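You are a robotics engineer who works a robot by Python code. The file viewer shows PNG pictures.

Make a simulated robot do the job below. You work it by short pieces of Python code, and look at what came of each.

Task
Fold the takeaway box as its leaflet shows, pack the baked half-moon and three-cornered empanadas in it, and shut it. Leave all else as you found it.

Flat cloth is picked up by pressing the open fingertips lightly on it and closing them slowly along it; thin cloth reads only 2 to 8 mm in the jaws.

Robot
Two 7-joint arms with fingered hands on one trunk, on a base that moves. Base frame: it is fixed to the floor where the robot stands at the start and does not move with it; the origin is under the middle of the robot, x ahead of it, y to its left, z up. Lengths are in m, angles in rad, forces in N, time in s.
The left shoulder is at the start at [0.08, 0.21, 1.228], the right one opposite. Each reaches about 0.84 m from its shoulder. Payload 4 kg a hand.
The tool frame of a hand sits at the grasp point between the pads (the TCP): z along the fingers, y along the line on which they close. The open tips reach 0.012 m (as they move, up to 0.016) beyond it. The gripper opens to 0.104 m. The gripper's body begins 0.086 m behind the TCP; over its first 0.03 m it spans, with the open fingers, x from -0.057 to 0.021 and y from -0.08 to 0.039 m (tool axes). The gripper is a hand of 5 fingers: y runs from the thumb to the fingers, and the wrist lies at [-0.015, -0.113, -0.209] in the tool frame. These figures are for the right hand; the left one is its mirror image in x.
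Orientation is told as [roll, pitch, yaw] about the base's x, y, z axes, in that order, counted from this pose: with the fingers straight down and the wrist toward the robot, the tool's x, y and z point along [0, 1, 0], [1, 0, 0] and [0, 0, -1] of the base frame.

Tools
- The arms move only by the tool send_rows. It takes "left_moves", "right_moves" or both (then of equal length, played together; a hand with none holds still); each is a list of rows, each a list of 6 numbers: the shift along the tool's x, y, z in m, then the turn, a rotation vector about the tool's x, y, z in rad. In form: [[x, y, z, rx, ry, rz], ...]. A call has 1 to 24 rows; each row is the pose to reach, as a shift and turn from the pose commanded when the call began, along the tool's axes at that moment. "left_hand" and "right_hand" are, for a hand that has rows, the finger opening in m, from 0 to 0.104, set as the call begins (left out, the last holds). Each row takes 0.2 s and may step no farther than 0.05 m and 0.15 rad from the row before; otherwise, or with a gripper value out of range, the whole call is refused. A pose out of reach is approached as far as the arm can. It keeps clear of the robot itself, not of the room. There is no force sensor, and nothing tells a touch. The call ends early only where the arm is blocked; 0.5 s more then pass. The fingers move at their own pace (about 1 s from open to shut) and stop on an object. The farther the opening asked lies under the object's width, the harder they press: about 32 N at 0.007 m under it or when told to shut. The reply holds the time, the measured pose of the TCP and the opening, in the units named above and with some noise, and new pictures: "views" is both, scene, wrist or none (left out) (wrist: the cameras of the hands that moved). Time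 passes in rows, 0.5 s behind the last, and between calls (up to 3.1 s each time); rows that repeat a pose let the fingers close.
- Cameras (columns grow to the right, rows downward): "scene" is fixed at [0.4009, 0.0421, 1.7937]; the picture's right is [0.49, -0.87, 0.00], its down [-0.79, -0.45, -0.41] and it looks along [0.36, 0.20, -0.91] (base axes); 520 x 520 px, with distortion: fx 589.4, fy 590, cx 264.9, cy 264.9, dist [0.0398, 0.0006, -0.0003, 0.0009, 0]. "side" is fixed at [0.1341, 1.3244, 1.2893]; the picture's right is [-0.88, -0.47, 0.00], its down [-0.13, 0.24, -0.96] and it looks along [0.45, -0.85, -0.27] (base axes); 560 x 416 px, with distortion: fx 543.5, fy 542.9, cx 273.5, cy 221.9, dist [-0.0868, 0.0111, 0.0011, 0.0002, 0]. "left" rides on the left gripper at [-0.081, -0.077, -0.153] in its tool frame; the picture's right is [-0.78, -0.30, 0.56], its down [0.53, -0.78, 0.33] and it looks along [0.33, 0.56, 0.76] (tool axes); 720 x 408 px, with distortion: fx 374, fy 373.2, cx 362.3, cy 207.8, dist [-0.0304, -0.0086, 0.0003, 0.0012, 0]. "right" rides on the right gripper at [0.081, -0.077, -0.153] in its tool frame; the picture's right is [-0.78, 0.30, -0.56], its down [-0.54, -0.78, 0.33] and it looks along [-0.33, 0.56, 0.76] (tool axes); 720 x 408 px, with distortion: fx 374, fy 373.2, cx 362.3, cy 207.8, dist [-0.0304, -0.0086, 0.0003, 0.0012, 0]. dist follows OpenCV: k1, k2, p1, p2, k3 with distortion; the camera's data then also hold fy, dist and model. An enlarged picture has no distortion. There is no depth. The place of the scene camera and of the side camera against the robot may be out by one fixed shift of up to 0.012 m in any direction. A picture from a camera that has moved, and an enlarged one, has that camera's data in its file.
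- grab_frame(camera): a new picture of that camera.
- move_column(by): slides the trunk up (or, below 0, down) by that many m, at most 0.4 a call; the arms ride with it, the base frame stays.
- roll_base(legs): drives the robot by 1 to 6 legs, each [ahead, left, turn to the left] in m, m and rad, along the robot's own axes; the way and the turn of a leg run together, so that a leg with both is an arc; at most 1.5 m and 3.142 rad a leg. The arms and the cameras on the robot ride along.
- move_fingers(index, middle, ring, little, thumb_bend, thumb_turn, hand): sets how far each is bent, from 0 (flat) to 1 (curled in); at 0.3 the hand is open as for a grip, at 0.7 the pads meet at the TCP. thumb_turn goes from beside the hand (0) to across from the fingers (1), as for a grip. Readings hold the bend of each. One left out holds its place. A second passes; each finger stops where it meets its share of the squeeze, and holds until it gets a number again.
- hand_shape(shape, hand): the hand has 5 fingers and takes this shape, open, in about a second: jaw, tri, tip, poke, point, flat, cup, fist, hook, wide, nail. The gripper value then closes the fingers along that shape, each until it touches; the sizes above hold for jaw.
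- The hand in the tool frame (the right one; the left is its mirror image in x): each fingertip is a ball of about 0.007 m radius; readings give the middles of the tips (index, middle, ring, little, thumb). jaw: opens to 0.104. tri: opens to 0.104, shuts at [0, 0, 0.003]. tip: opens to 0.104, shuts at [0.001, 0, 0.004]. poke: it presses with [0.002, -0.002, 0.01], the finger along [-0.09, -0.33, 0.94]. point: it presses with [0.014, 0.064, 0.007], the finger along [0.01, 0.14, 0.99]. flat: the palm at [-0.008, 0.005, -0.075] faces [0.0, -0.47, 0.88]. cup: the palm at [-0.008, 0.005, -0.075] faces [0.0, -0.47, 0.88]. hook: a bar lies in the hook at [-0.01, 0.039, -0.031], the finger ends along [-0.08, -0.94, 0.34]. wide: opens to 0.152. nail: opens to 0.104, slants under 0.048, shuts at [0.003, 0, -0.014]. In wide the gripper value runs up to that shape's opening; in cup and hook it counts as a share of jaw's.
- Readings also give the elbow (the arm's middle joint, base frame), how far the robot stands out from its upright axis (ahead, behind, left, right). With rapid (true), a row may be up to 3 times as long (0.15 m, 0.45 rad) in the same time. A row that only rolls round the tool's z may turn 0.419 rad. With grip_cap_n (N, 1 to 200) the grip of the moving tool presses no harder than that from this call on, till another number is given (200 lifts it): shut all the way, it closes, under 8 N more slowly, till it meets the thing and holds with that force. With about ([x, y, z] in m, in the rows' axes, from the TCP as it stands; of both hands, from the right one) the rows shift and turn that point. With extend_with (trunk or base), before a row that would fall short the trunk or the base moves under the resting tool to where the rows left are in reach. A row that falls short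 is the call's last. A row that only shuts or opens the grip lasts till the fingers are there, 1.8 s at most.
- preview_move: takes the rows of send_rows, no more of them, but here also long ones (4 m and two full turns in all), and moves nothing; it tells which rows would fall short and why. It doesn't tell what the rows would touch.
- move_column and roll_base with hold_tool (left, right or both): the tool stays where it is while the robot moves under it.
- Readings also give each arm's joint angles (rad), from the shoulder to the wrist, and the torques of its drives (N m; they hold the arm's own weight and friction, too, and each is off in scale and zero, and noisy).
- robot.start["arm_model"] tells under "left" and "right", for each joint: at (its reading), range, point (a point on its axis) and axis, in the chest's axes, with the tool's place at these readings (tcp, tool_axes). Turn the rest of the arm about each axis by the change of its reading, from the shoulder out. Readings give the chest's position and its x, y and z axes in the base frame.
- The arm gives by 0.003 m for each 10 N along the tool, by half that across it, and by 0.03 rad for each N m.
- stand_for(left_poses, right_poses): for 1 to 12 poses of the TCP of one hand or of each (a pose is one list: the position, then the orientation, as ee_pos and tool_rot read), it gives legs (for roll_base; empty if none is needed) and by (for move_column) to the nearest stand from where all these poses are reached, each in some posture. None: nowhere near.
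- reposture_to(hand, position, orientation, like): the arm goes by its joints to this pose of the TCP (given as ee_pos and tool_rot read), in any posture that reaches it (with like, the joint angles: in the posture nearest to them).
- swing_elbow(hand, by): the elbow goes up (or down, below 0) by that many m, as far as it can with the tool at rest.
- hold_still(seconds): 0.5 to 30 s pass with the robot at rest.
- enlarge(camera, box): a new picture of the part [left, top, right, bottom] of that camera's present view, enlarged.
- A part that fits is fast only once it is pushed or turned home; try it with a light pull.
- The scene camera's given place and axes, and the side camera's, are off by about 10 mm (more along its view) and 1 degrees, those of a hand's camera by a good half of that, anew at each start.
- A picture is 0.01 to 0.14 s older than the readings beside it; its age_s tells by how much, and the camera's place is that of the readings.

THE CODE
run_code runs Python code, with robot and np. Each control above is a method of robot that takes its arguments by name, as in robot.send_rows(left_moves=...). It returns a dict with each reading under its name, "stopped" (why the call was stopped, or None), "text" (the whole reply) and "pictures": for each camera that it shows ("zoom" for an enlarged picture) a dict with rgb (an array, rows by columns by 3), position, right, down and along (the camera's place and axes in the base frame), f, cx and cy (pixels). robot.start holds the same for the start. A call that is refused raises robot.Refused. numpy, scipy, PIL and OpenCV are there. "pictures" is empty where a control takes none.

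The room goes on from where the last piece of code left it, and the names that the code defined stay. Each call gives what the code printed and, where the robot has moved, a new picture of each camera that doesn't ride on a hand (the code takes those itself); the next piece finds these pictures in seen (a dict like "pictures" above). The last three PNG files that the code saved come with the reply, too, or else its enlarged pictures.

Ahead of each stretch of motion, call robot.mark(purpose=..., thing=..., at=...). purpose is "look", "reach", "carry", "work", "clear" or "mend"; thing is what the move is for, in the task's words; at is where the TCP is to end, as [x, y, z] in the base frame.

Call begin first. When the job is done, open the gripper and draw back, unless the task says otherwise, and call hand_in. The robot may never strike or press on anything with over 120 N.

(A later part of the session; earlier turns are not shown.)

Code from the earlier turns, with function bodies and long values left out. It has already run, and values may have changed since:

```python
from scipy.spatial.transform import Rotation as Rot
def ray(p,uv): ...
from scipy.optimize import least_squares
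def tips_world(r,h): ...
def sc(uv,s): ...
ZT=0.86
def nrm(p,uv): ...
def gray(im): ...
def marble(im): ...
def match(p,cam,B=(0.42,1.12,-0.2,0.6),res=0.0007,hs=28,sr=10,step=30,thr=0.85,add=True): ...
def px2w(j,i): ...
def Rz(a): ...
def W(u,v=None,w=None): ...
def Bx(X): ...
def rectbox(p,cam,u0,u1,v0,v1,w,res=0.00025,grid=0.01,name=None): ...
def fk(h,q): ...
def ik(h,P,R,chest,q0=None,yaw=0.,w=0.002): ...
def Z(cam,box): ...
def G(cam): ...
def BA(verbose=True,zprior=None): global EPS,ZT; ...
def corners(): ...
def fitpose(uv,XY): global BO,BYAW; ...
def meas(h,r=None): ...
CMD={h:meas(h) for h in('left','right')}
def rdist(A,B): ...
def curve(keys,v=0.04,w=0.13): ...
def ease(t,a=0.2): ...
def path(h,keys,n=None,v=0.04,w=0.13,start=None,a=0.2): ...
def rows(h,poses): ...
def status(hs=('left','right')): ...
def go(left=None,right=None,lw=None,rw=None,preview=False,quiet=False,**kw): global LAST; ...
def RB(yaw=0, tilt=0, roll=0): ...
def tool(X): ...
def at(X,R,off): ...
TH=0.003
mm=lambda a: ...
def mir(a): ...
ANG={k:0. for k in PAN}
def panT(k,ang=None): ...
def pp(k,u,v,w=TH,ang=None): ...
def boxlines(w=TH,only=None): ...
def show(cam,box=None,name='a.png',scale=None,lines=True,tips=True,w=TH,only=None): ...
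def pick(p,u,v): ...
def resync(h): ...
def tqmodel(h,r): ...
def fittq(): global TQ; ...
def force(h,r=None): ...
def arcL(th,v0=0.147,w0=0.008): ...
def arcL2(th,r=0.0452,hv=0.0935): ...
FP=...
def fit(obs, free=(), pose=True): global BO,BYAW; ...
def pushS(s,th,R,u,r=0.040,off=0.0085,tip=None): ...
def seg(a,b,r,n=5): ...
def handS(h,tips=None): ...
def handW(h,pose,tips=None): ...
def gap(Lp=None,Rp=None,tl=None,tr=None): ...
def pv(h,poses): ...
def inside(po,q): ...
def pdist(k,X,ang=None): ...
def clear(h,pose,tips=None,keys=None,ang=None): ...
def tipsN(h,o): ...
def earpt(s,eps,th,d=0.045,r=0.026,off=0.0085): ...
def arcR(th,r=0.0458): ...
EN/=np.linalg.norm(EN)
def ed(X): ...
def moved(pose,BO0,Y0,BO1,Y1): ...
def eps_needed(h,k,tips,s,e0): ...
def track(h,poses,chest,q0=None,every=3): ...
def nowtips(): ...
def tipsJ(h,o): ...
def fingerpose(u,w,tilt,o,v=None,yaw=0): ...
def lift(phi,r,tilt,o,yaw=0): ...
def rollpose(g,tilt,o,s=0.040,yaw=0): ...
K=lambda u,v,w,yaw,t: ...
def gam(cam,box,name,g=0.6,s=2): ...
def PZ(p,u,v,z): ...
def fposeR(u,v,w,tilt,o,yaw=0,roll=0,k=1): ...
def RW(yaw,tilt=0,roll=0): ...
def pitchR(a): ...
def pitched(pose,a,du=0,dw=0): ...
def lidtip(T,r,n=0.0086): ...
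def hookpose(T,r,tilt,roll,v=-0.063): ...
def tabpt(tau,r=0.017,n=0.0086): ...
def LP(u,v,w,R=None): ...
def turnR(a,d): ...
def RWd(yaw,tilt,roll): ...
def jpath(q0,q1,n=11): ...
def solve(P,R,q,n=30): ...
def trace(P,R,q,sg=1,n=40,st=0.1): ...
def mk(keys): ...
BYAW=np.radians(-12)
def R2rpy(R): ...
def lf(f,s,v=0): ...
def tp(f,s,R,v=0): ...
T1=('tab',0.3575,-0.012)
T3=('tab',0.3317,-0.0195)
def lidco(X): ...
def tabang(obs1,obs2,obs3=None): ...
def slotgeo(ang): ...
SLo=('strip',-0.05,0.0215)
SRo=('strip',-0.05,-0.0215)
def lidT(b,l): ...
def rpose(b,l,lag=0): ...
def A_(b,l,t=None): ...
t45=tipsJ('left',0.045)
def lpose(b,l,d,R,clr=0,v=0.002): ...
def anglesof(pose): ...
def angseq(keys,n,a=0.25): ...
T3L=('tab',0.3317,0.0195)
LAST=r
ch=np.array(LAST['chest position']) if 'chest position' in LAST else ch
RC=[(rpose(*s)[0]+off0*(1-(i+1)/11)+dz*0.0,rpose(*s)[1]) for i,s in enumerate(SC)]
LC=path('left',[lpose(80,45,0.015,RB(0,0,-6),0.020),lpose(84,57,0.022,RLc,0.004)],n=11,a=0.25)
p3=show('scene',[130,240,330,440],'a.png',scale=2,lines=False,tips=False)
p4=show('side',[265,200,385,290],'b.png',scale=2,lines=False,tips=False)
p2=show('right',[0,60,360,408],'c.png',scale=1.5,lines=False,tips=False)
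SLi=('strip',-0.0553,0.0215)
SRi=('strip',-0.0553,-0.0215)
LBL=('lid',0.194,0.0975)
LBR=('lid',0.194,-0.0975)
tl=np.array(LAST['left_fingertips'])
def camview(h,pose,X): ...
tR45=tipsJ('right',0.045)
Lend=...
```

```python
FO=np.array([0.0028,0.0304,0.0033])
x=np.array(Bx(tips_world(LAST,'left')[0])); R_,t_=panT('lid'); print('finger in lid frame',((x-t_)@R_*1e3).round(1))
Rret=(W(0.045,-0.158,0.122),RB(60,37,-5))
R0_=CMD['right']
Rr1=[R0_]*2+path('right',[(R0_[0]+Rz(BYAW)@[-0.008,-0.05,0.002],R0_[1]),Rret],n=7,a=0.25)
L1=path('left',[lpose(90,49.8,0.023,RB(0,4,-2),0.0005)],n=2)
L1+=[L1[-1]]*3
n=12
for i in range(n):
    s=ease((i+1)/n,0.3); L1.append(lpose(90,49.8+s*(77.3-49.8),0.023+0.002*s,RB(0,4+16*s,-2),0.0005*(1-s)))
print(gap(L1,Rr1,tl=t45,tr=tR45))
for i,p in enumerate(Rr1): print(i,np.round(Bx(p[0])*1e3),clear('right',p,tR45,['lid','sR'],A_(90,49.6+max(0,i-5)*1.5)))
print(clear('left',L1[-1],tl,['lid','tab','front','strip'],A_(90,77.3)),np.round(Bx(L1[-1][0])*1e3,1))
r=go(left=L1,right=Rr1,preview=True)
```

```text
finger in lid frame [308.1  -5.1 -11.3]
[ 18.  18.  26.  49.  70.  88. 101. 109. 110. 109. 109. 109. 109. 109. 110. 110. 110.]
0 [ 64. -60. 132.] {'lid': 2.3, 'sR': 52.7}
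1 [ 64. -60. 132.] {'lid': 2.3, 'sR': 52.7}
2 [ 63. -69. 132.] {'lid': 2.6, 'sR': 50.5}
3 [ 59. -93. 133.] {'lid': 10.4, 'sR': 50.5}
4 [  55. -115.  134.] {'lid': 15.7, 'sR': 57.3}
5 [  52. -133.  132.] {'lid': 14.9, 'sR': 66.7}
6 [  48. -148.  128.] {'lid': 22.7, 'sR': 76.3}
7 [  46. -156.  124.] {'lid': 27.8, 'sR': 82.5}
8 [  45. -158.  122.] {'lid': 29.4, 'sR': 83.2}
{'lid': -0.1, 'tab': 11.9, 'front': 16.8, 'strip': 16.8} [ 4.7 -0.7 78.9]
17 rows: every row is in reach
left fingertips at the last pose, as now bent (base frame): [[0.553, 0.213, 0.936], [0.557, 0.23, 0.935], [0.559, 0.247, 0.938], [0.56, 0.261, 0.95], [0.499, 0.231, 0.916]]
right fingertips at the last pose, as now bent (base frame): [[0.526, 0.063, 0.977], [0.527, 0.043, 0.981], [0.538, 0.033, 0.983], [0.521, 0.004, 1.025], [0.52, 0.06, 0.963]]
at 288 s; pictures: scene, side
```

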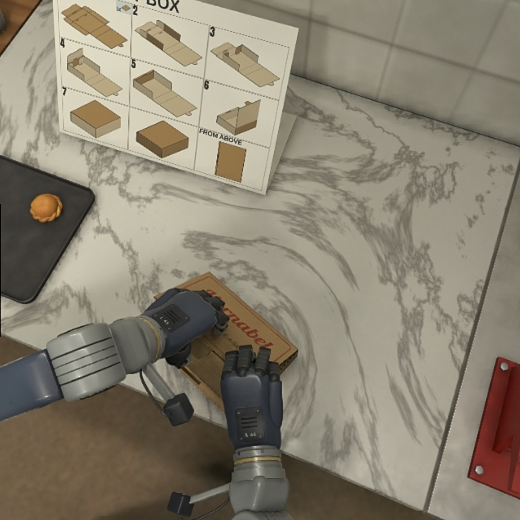

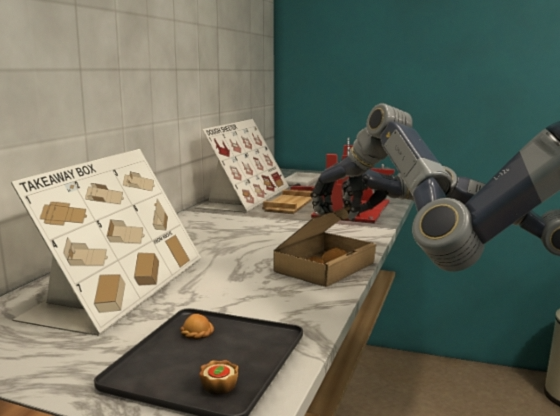

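```python
Rr1=[R0_]+Rr1; L1=L1[:3]+L1[2:]
robot.mark(purpose='work',thing="the box's lid",at=[float(x) for x in L1[-1][0]])
r=go(left=L1,right=Rr1,rw=0.043)
ANG['back'],ANG['lid']=90,77
print(force('left'),LAST['left_fingertips'],LAST['right_joint angles'],LAST['left_joint angles'],LAST['right_shape'])
p2=show('right',[60,80,300,240],'a.png',scale=1.5,tips=False,lines=False)
p4=show('side',[265,200,385,290],'b.png',scale=2)
p1=show('left',[280,190,560,380],'c.png',scale=1.5,tips=False,lines=False)
```

```text
left box [ 3.4  0.8 83.2] dev mm [-1.   1.7  4.4] rot [ 0.    -0.003  0.   ] w 0.0457 tips(box) [[32.9, -4.7, 90.7], [-25.0, 0.6, 69.1]] tq [-0.42, 5.37, 1.45, 3.44, -0.07, 0.17, -0.09]
right box [  44.9 -156.   123.8] dev mm [0.3 2.  1.8] rot [ 0.003 -0.003 -0.004] w 0.0698 tips(box) [[43.9, -150.0, 131.0], [37.6, -160.2, 118.7]] tq [0.82, 9.09, 1.21, 6.46, 1.13, 1.03, 0.02]
[-0.8  0.1  5.9] [[-0.0054, 0.0303, 0.0034], [0.0108, 0.0296, 0.004], [0.0281, 0.0298, 0.0006], [0.0424, 0.0325, -0.0123], [-0.0001, -0.0315, 0.0035]] [0.361, 0.286, -0.243, 1.7, 1.051, -1.08, -0.983] [0.614, 0.501, -1.185, 1.798, 0.037, -1.059, 0.553] nail
at 292 s; pictures: scene, side, a.png, b.png, c.png
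```

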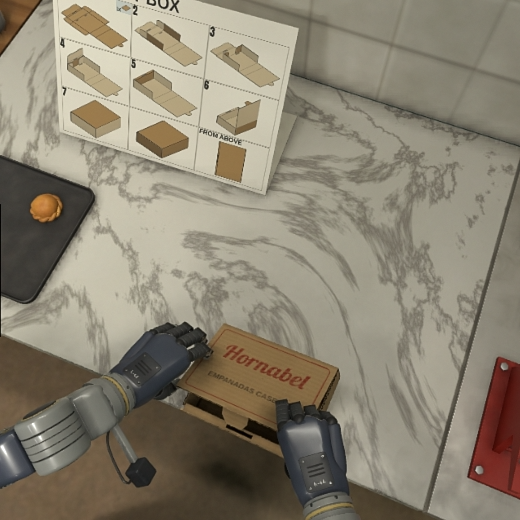

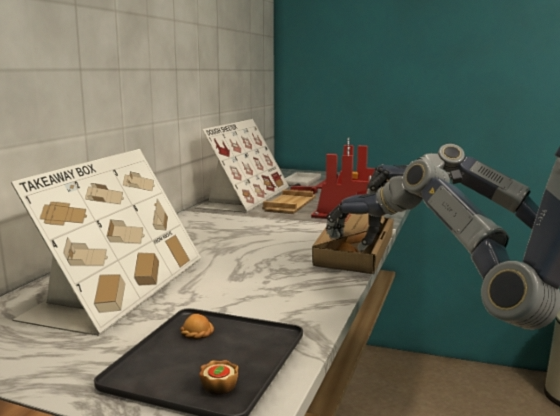

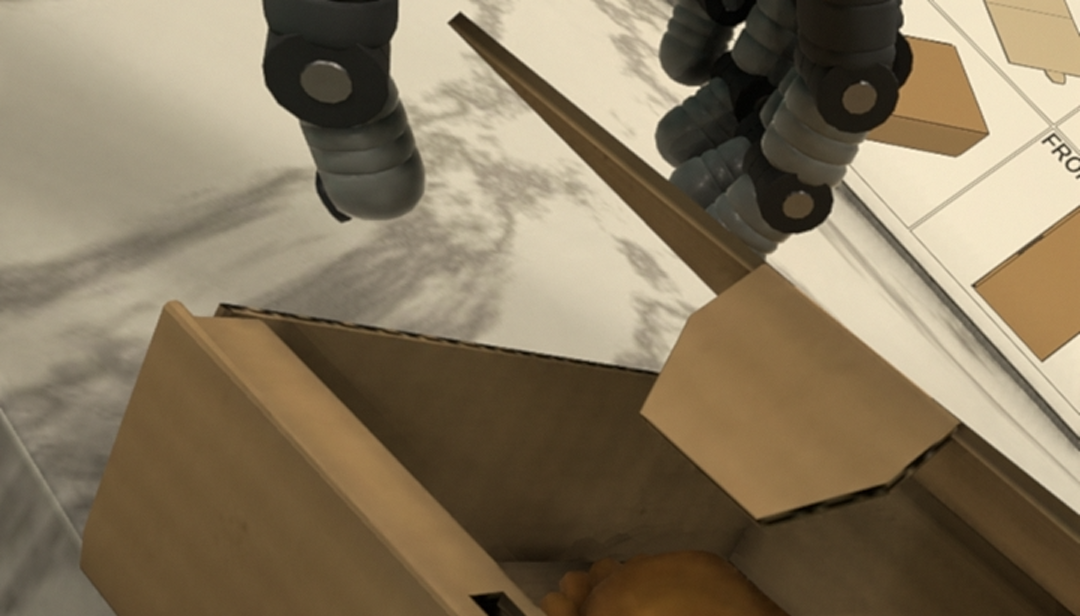

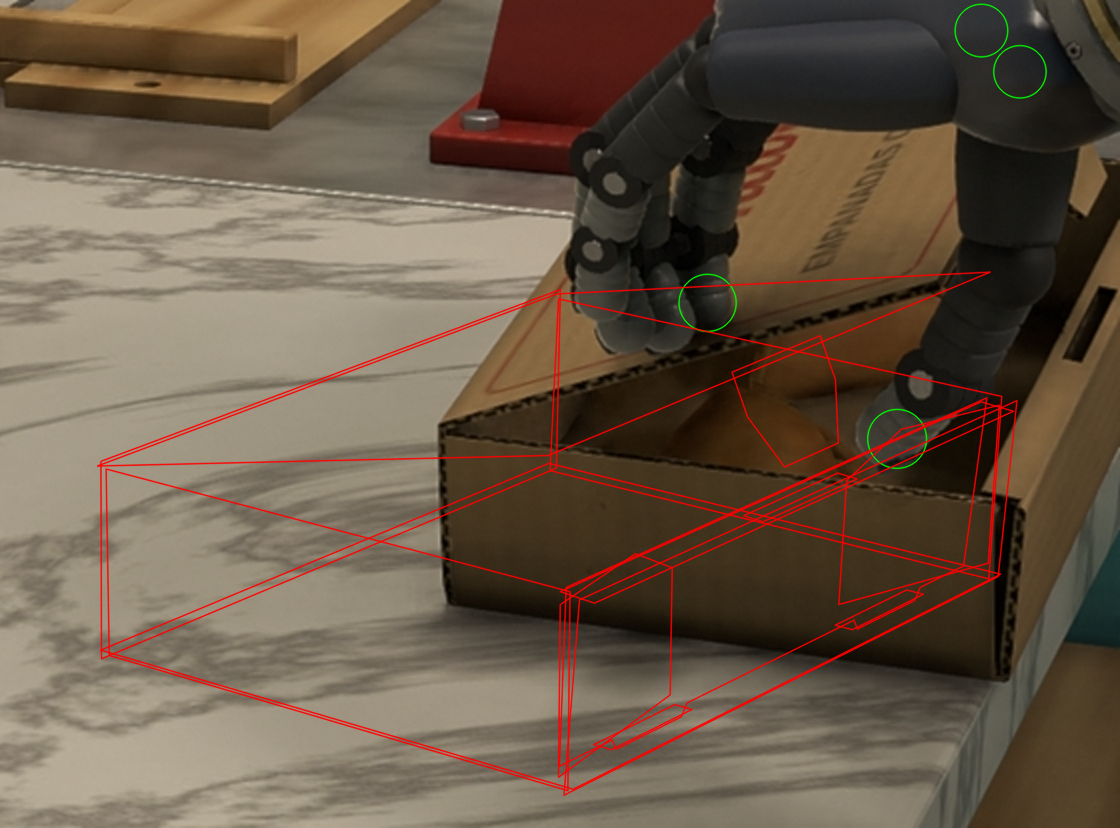

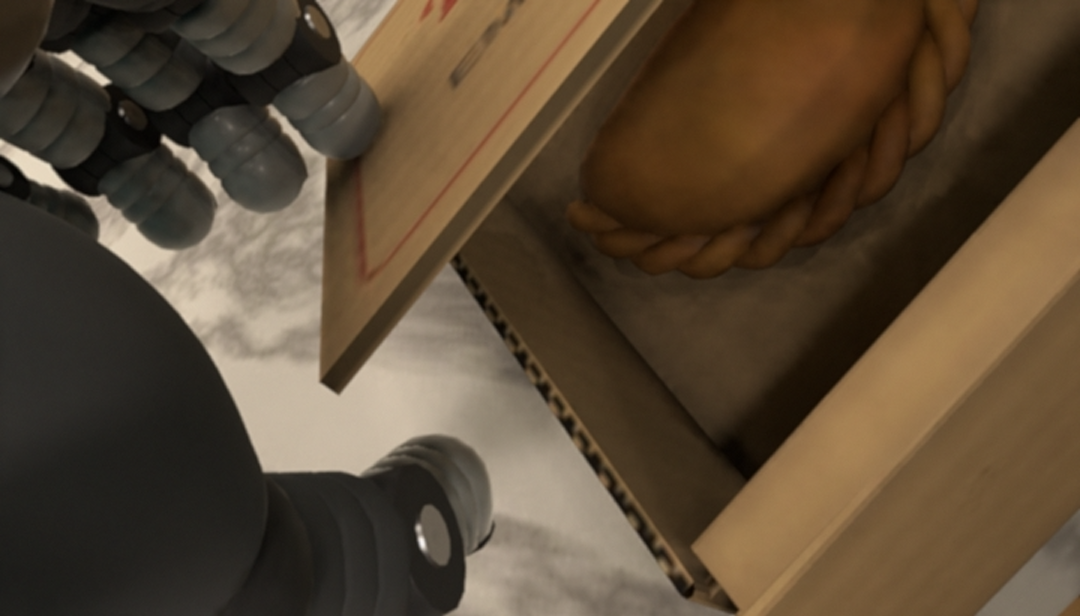

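```python
print(LAST['text']); print(nowtips(),force('right'),force('left'))
p3=show('scene',[160,290,360,490],'a.png',scale=2,lines=False,tips=False)
p4=show('side',[295,175,425,290],'b.png',scale=2,lines=False,tips=False)
p2=show('right',None,'c.png',scale=1.5,lines=False,tips=False)
```

```text
clock: 292.1
left_ee_pos: [0.5255, 0.2258, 0.9329]
left_tool_rot: [-0.034, -0.352, -0.209]
left_width: 0.0457
left_shape: jaw
left_bend: [0.53, 0.53, 0.53, 0.53, 0.51, 1.0]
left_fingertips: [[-0.0054, 0.0303, 0.0034], [0.0108, 0.0296, 0.004], [0.0281, 0.0298, 0.0006], [0.0424, 0.0325, -0.0123], [-0.0001, -0.0315, 0.0035]]
left_joint angles: [0.614, 0.501, -1.185, 1.798, 0.037, -1.059, 0.553]
left_joint torques: [-0.42, 5.37, 1.45, 3.44, -0.07, 0.17, -0.09]
left_elbow: [0.1565, 0.4698, 0.9653]
right_ee_pos: [0.5336, 0.0638, 0.9735]
right_tool_rot: [-0.088, -0.65, 0.835]
right_width: 0.0698
right_shape: nail
right_bend: [0.72, 1.0, 1.0, 1.0, 0.62, 1.0]
right_fingertips: [[0.0036, 0.0081, -0.0031], [-0.009, -0.0036, -0.0592], [-0.0256, -0.0055, -0.0652], [-0.037, -0.0049, -0.0718], [0.0041, -0.0089, -0.0007]]
right_joint angles: [0.361, 0.286, -0.243, 1.7, 1.051, -1.08, -0.983]
right_joint torques: [0.82, 9.09, 1.21, 6.46, 1.13, 1.03, 0.02]
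right_elbow: [0.1162, -0.0698, 0.9339]
left joints allow a turn about the tool's z of: [3.665, -3.316]
right joints allow a turn about the tool's z of: [2.618, -2.967]
trunk travel left (down, up): [-0.603, 0.237]
robot x, y, heading: [-0.0231, 0.1651, -0.0]
stands out: [0.604, 0.27, 0.375, 0.323]
chest position: [-0.0214, 0.1659, 1.23]
chest axes: [[1.0, 0.0014, -0.0019], [-0.0014, 1.0, -0.0001], [0.0019, 0.0001, 1.0]]
{'left': array([[-0.0053,  0.0291,  0.0028],
       [ 0.012 ,  0.0282,  0.0029],
       [ 0.0291,  0.0287, -0.0007],
       [ 0.0426,  0.031 , -0.0131],
       [ 0.0009, -0.0318,  0.0017]]), 'right': array([[ 0.0031,  0.0091, -0.0064],
       [-0.0087, -0.0011, -0.0621],
       [-0.0245, -0.0038, -0.0678],
       [-0.0369, -0.0036, -0.0741],
       [ 0.0047, -0.0077, -0.0041]])} [ 1.4  2.  -1.7] [-0.8  0.1  5.9]
at 292 s; pictures: scene, side, a.png, b.png, c.png
```

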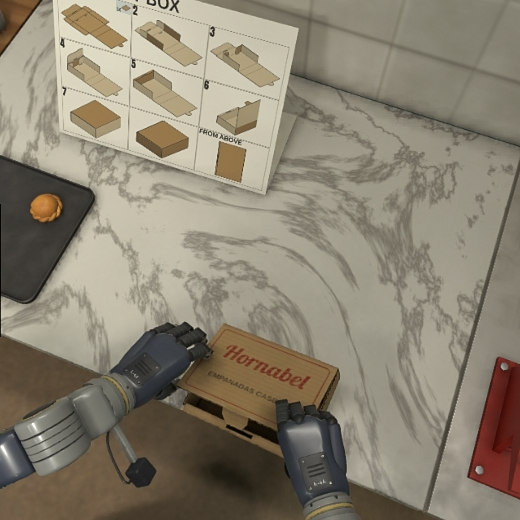

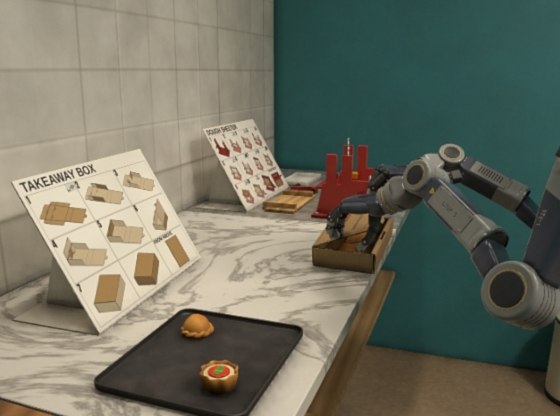

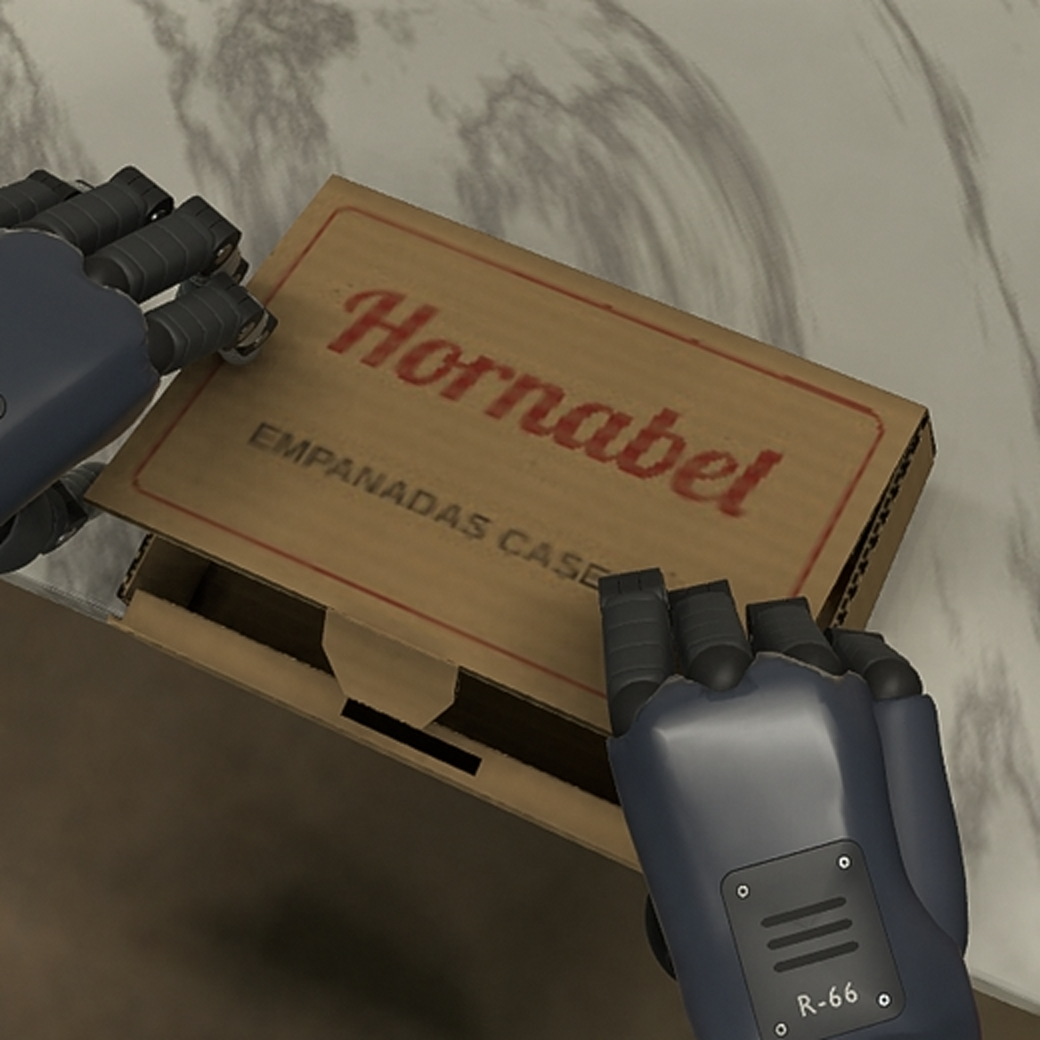

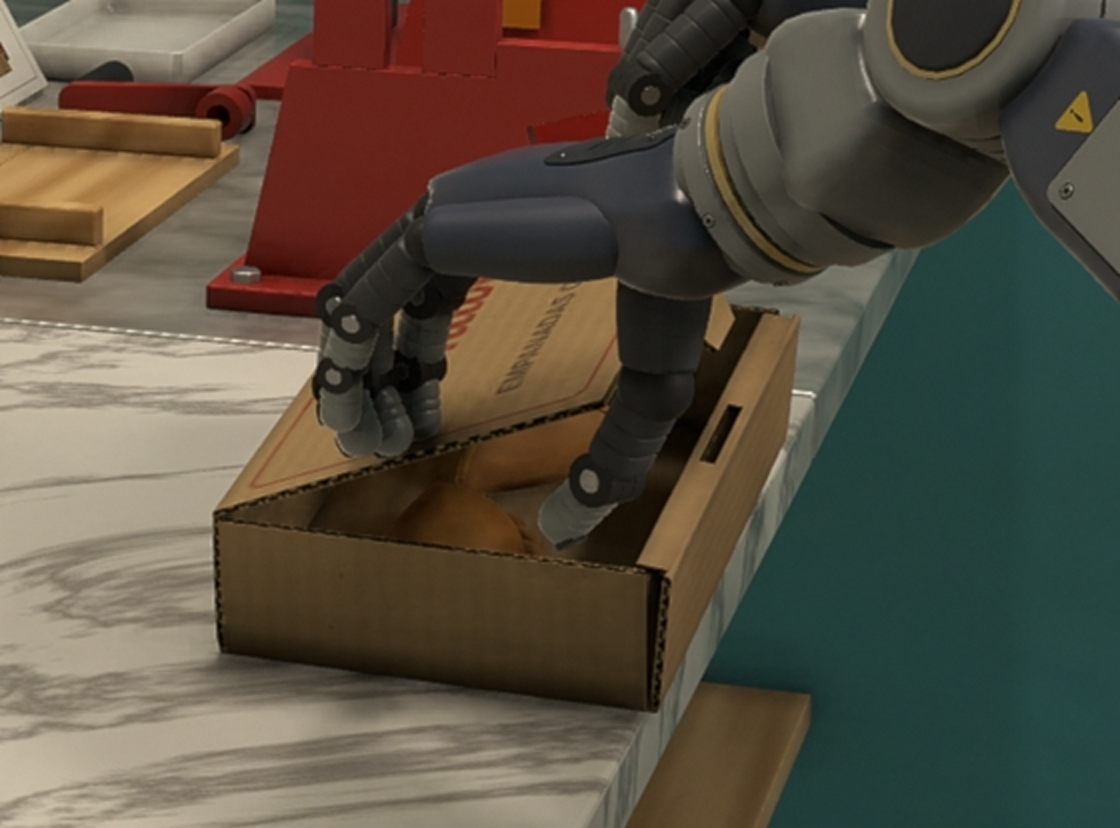

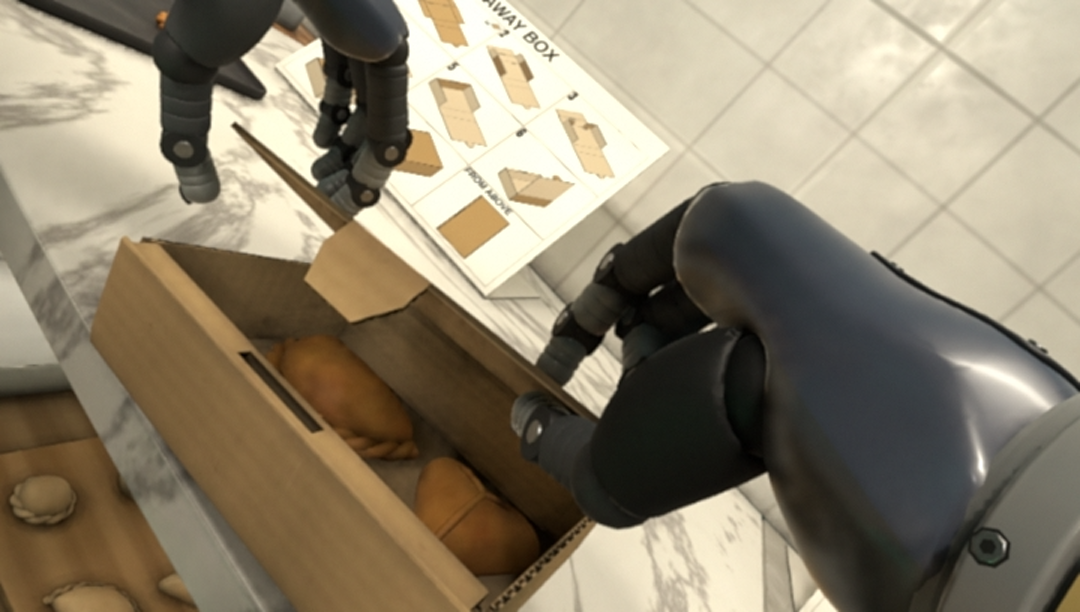

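```python
def fit6(obs,x0,free=('back','lid','tab','front')):
    O=[(k,ray(*pick(p,*uv[:2])),uv[2] if len(uv)>2 else TH) for p,d in obs for k,uv in d.items()]
    a=dict(ANG); x0=np.r_[x0,[np.radians(ANG[k]) for k in free]]
    def f(x):
        for i,k in enumerate(free): a[k]=np.degrees(x[6+i])
        R=Rot.from_euler('xyz',x[3:6]).as_matrix(); r=[]
        for k,(o,v),w in O:
            kk=FP[k] if isinstance(k,str) else k; Rp_,tp_=panT(kk[0],a)
            d=x[:3]+R@(Rp_@np.array([kk[1],kk[2],w])+tp_)-o; r.append(d-v*(d@v))
        return np.r_[np.concatenate(r),(x-x0)*2e-4]
    s=least_squares(f,x0); f(s.x)
    print('pos',s.x[:3].round(4),'rpy',np.degrees(s.x[3:6]).round(1),{k:round(a[k],1) for k in free},'res',np.round(1e3*np.linalg.norm(s.fun[:3*len(O)].reshape(-1,3),axis=1),1))
    return s.x[:3],Rot.from_euler('xyz',s.x[3:6]).as_matrix(),dict(a)
ANG['lid']=60
BP,BR,BA_=fit6([(p3,{LBL:(333,176,0),LBR:(928,407,0),'lidL':(85,497,0),T3L:(328,607,0),T3:(460,667,0),T1:(425,728,0),SLi:(348,699,0),SLo:(341,715,0),SRi:(482,759,0),SRo:(476,775,0),'frontL':(107,620,0)}),
 (p4,{LBL:(215,511,0),('back',0.1425,0.0975):(221,652,0),('front',0,0.0975):(657,709,0),'frontL':(668,575,0),'frontR':(801,318,0),SLi:(701,461,0),SLo:(714,462,0),SRi:(728,406,0),SRo:(741,406,0),'lidL':(604,401,0)}),
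 (p2,{'frontL':(123,238,0),SLo:(240,353,0),SLi:(251,352,0),SRo:(313,433,0),SRi:(325,429,0),'tabL':(305,277,0),T1:(351,321,0),T3:(429,286,0),'lidL':(234,123,0)})],[0.49,0.13,0.87,-0.2,0,0.15])
for nm_,c in dict(fl=(-0.0015,0.0975,0),fr=(-0.0015,-0.0975,0),bl=(0.144,0.0975,0),br=(0.144,-0.0975,0)).items():
    X=BP+BR@c; print(nm_,X.round(4),'above',round((X[2]-ZT)*1e3,1),'edge',round(ed(X)*1e3))
R_,t_=panT('lid',BA_)
for h in('left','right'): print(h,(((tips_world(LAST,h)-BP)@BR-t_)@R_*1e3).round(1).tolist())
print(EN,np.degrees(np.arctan2(EN[1],EN[0])))
```

```text
pos [0.4873 0.1048 0.8669] rpy [-10.5   0.2   5.4] {'back': np.float64(90.3), 'lid': np.float64(66.5), 'tab': np.float64(76.0), 'front': np.float64(85.6)} res [0.2 0.6 0.5 1.3 0.6 0.8 0.5 0.  0.5 0.4 1.1 0.2 0.5 1.2 1.4 1.1 0.6 0.7 0.7 0.9 0.8 0.7 1.1 1.  0.4 0.3 0.6 0.2 0.4 1.5]
fl [0.4768 0.2001 0.8491] above -0.5 edge -4
fr [0.4948 0.0093 0.8847] above 35.1 edge -12
bl [0.6217 0.2137 0.8487] above -1.0 edge 142
br [0.6397 0.0229 0.8843] above 34.6 edge 133
left [[270.2, 87.6, -7.4], [266.6, 103.1, -10.7], [264.7, 119.2, -17.7], [268.2, 131.2, -32.6], [312.7, 113.5, 29.5]]
right [[305.7, -59.2, -7.0], [343.0, -100.8, -25.0], [337.9, -117.3, -29.1], [335.7, -129.0, -34.8], [308.7, -64.8, 8.9]]
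[0.9903 0.1388 0.    ] 7.980330462008954
at 292 s; pictures: none, as the robot has not moved
```

```python
fl=BP+BR@[-0.0015,0.0975,0]; bl=BP+BR@[0.144,0.0975,0]; axs=(bl-fl)/np.linalg.norm(bl-fl)
def rotp(pose,deg):
    Q=Rot.from_rotvec(axs*np.radians(deg)).as_matrix(); return (fl+Q@(pose[0]-fl),Q@pose[1])
Pn,Rn=rotp((BP,BR),10.6); print(Pn,np.degrees(Rot.from_matrix(Rn).as_euler('xyz')))
BO=np.r_[Pn[:2],ZT]; BYAW=Rot.from_matrix(Rn).as_euler('xyz')[2]; ANG.update(back=90,lid=66.5,tab=76,front=85.8)
n=7
Rm1=[rotp(CMD['right'],10.6*ease((i+1)/n,0.3)) for i in range(n)]
Lm1=[]
for i in range(n):
    s=ease((i+1)/n,0.3); P,R=rotp(CMD['left'],10.6*s); Lm1.append((P+[0,0,0.004*s],R))
print(np.degrees(R2rpy(Rz(-BYAW)@Lm1[-1][1])),Bx(Lm1[-1][0])*1e3,Bx(Rm1[-1][0])*1e3,np.degrees(R2rpy(Rz(-BYAW)@Rm1[-1][1])))
RLm=RB(0,12,-2)
ks=[lpose(90,66.5,0.042,RB(-12,18,4),0.010,v=0.102),lpose(90,66.5,0.022,RB(-6,14,0),0.014,v=0.080),lpose(90,66.5,0.021,RLm,0.012,v=0.030),lpose(90,66.5,0.024,RLm,0.005)]
Lm2=path('left',ks,v=0.016,w=0.09,a=0.25,start=Lm1[-1])
tl=np.array(LAST['left_fingertips']); trn=np.array(LAST['right_fingertips'])
print(gap(Lm1+Lm2,Rm1,tl=tl,tr=trn))
for p in [Lm1[-1]]+Lm2: print(np.round(Bx(p[0])*1e3),clear('left',p,tl,['lid','tab','sL','strip']))
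print(clear('right',Rm1[-1],trn,['lid','tab','sR','strip','front']))
r=go(left=Lm1+Lm2,right=Rm1,preview=True)
```

```text
[0.4874 0.1032 0.849 ] [0.0855 0.1708 5.3633]
[  8.5544 -16.5389 -20.6742] [ 50.2237 101.7555  85.0397] [ 41.7617 -65.5889  93.6084] [  5.7873 -43.7171  35.6349]
[118. 118. 118. 118. 118. 119. 119. 118. 118. 118. 116. 110. 100.  89.  77.  62.  49.  41.  38.]
[ 50. 102.  85.] {'lid': -1.1, 'tab': 70.4, 'sL': 18.8, 'strip': 25.4}
[ 48. 102.  87.] {'lid': 0.1, 'tab': 71.9, 'sL': 20.3, 'strip': 25.6}
[ 42. 104.  92.] {'lid': 3.5, 'tab': 75.2, 'sL': 24.6, 'strip': 27.0}
[ 34. 105. 100.] {'lid': 7.9, 'tab': 77.0, 'sL': 31.3, 'strip': 31.8}
[ 24. 100. 109.] {'lid': 11.6, 'tab': 72.3, 'sL': 39.3, 'strip': 38.8}
[ 16.  85. 115.] {'lid': 13.5, 'tab': 57.2, 'sL': 48.7, 'strip': 46.0}
[ 14.  70. 116.] {'lid': 12.5, 'tab': 45.1, 'sL': 54.3, 'strip': 47.3}
[ 14.  54. 116.] {'lid': 11.6, 'tab': 33.4, 'sL': 63.1, 'strip': 47.9}
[ 13.  38. 115.] {'lid': 11.0, 'tab': 23.9, 'sL': 68.8, 'strip': 48.1}
[ 13.  22. 115.] {'lid': 10.3, 'tab': 16.6, 'sL': 75.6, 'strip': 47.7}
[ 13.   9. 111.] {'lid': 7.2, 'tab': 13.5, 'sL': 80.6, 'strip': 44.4}
[ 13.   2. 109.] {'lid': 4.6, 'tab': 11.8, 'sL': 83.8, 'strip': 41.7}
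[ 13.  -1. 108.] {'lid': 3.7, 'tab': 11.3, 'sL': 84.7, 'strip': 40.7}
{'lid': -8.9, 'tab': 41.8, 'sR': 40.8, 'strip': 38.1, 'front': 44.8}
19 rows: every row is in reach
left fingertips at the last pose, as now bent (base frame): [[0.53, 0.102, 0.96], [0.528, 0.119, 0.959], [0.526, 0.136, 0.963], [0.525, 0.15, 0.975], [0.47, 0.102, 0.949]]
right fingertips at the last pose, as now bent (base frame): [[0.535, 0.046, 0.954], [0.512, 0.003, 0.986], [0.52, -0.012, 0.988], [0.525, -0.024, 0.991], [0.526, 0.04, 0.941]]
at 292 s; pictures: scene, side
```

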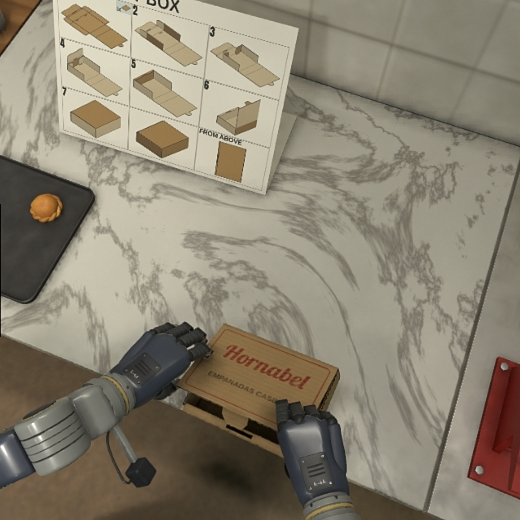

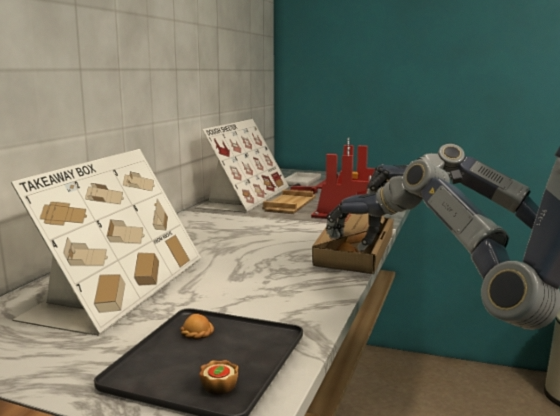

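```python
robot.mark(purpose='mend',thing='takeaway box',at=[float(x) for x in Rm1[-1][0]])
r=go(left=Lm1+Lm2,right=Rm1)
print(force('left'),force('right'),LAST['right_fingertips'],LAST['right_bend'],LAST['right_joint angles'],LAST['left_joint angles'])
p3=show('scene',[160,290,360,490],'a.png',scale=2,tips=False)
p4=show('side',[295,185,425,290],'b.png',scale=2,tips=False)
p2=show('right',None,'c.png',scale=1.5,tips=False)
```

```text
left box [ 12.3   1.4 107.1] dev mm [-1.1  2.  -0.6] rot [ 0.006  0.008 -0.001] w 0.0466 tips(box) [[42.1, -4.7, 110.0], [-17.9, 1.2, 97.4]] tq [-0.01, 9.6, 2.69, 4.53, -1.02, 0.35, -0.07]
right box [ 42.1 -64.5  94.3] dev mm [0.3 1.1 0.7] rot [-0.     0.001 -0.002] w 0.0431 tips(box) [[51.0, -58.1, 124.9], [17.1, -83.6, 84.9]] tq [0.43, 7.84, 0.59, 6.21, 1.11, 0.33, 0.03]
[ 0.1 -0.9 -0.3] [1.9 1.3 0.3] [[0.0016, 0.029, -0.0145], [-0.0086, -0.0033, -0.0463], [-0.0254, -0.0068, -0.0549], [-0.0358, -0.0081, -0.0622], [0.0005, -0.0293, -0.0149]] [0.62, 0.93, 0.95, 0.96, 0.41, 1.0] [0.407, 0.248, -0.176, 1.548, 1.309, -1.082, -1.155] [-0.101, 0.794, -0.986, 1.559, -0.11, -1.63, 1.131]
at 297 s; pictures: scene, side, a.png, b.png, c.png
```

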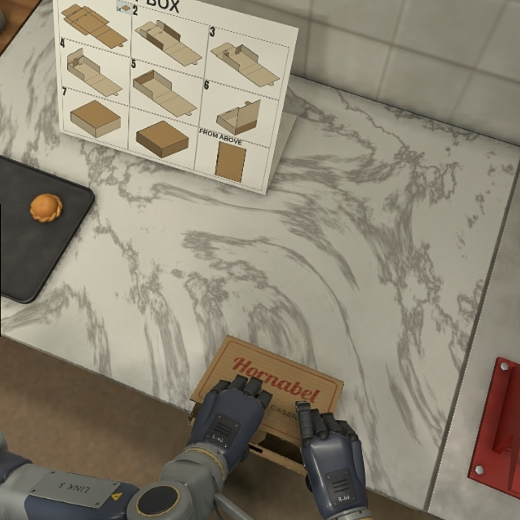

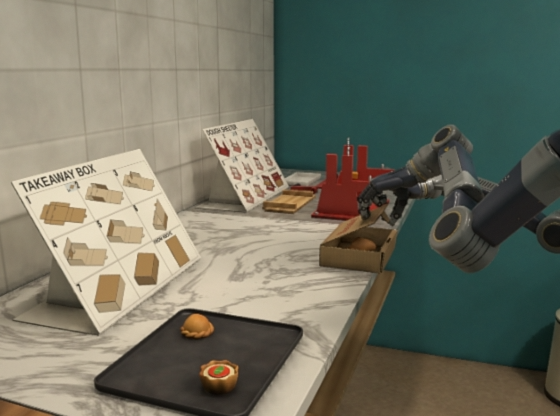

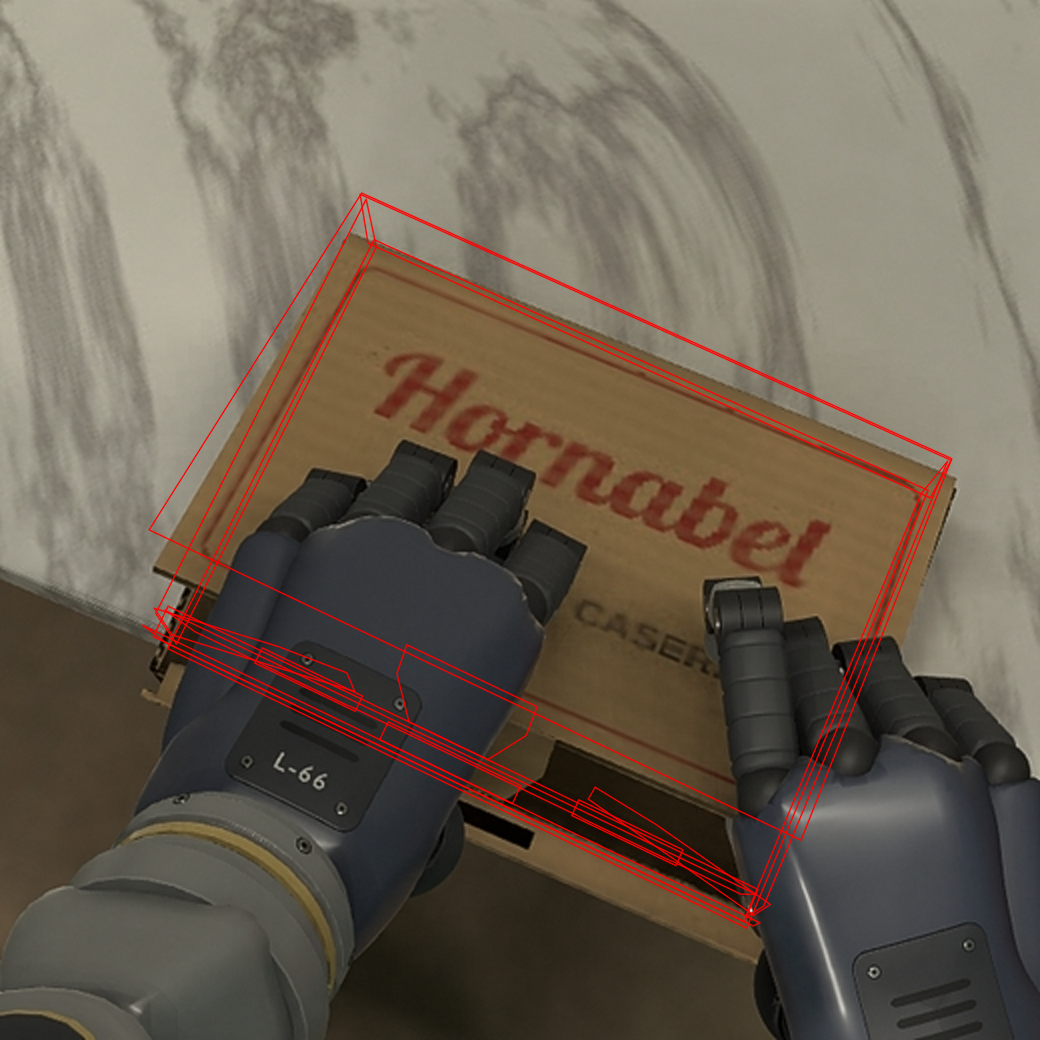

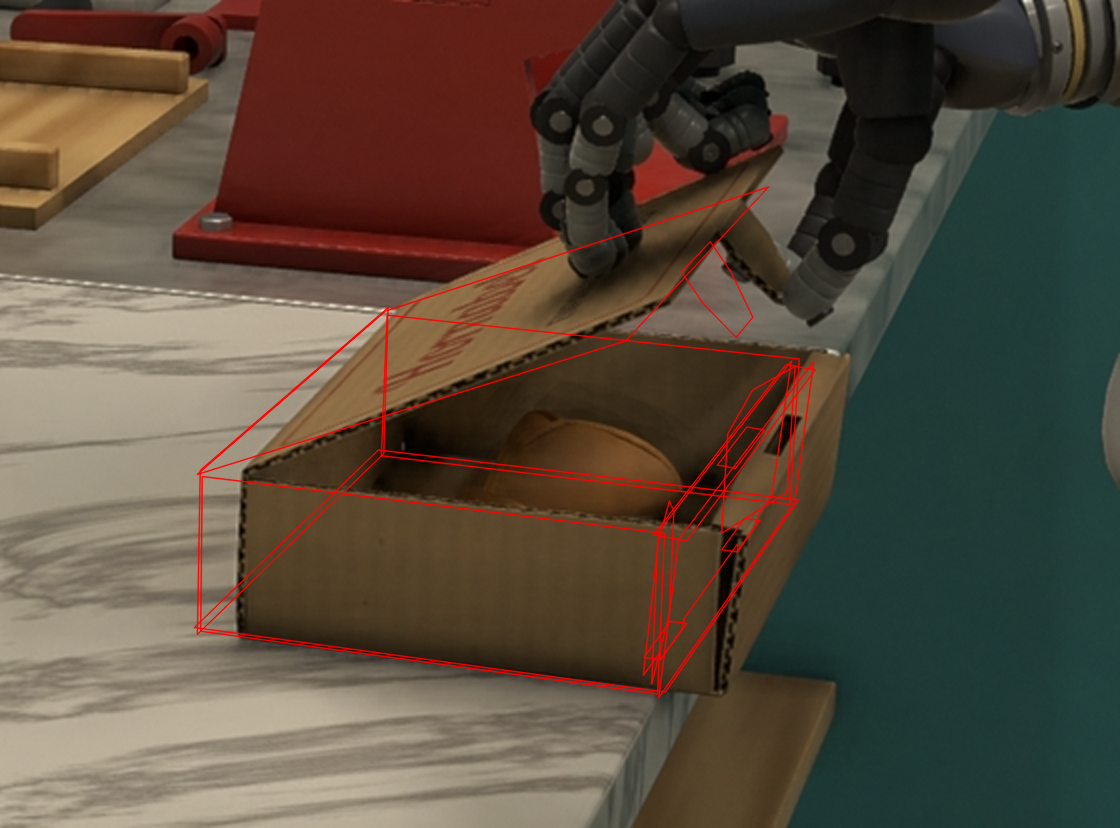

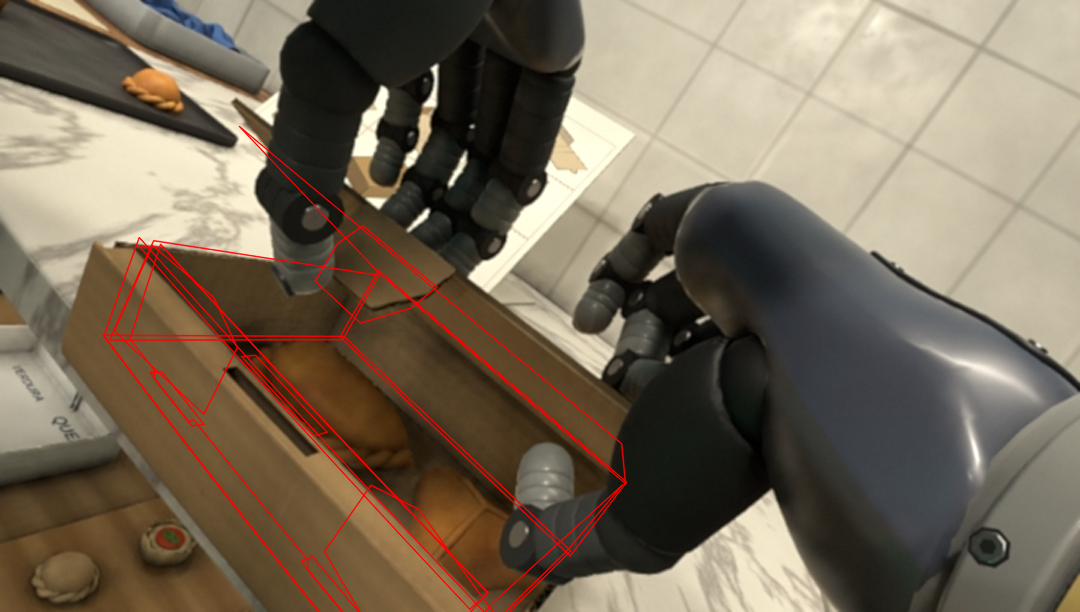

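```python
p3=show('scene',[170,310,360,500],'a.png',scale=2,tips=False,lines=False)
p4=show('side',[305,190,415,280],'b.png',scale=2,tips=False,lines=False)
p1=show('left',None,'c.png',scale=1.5,tips=False,lines=False)
```

```text
at 297 s; pictures: a.png, b.png, c.png
```

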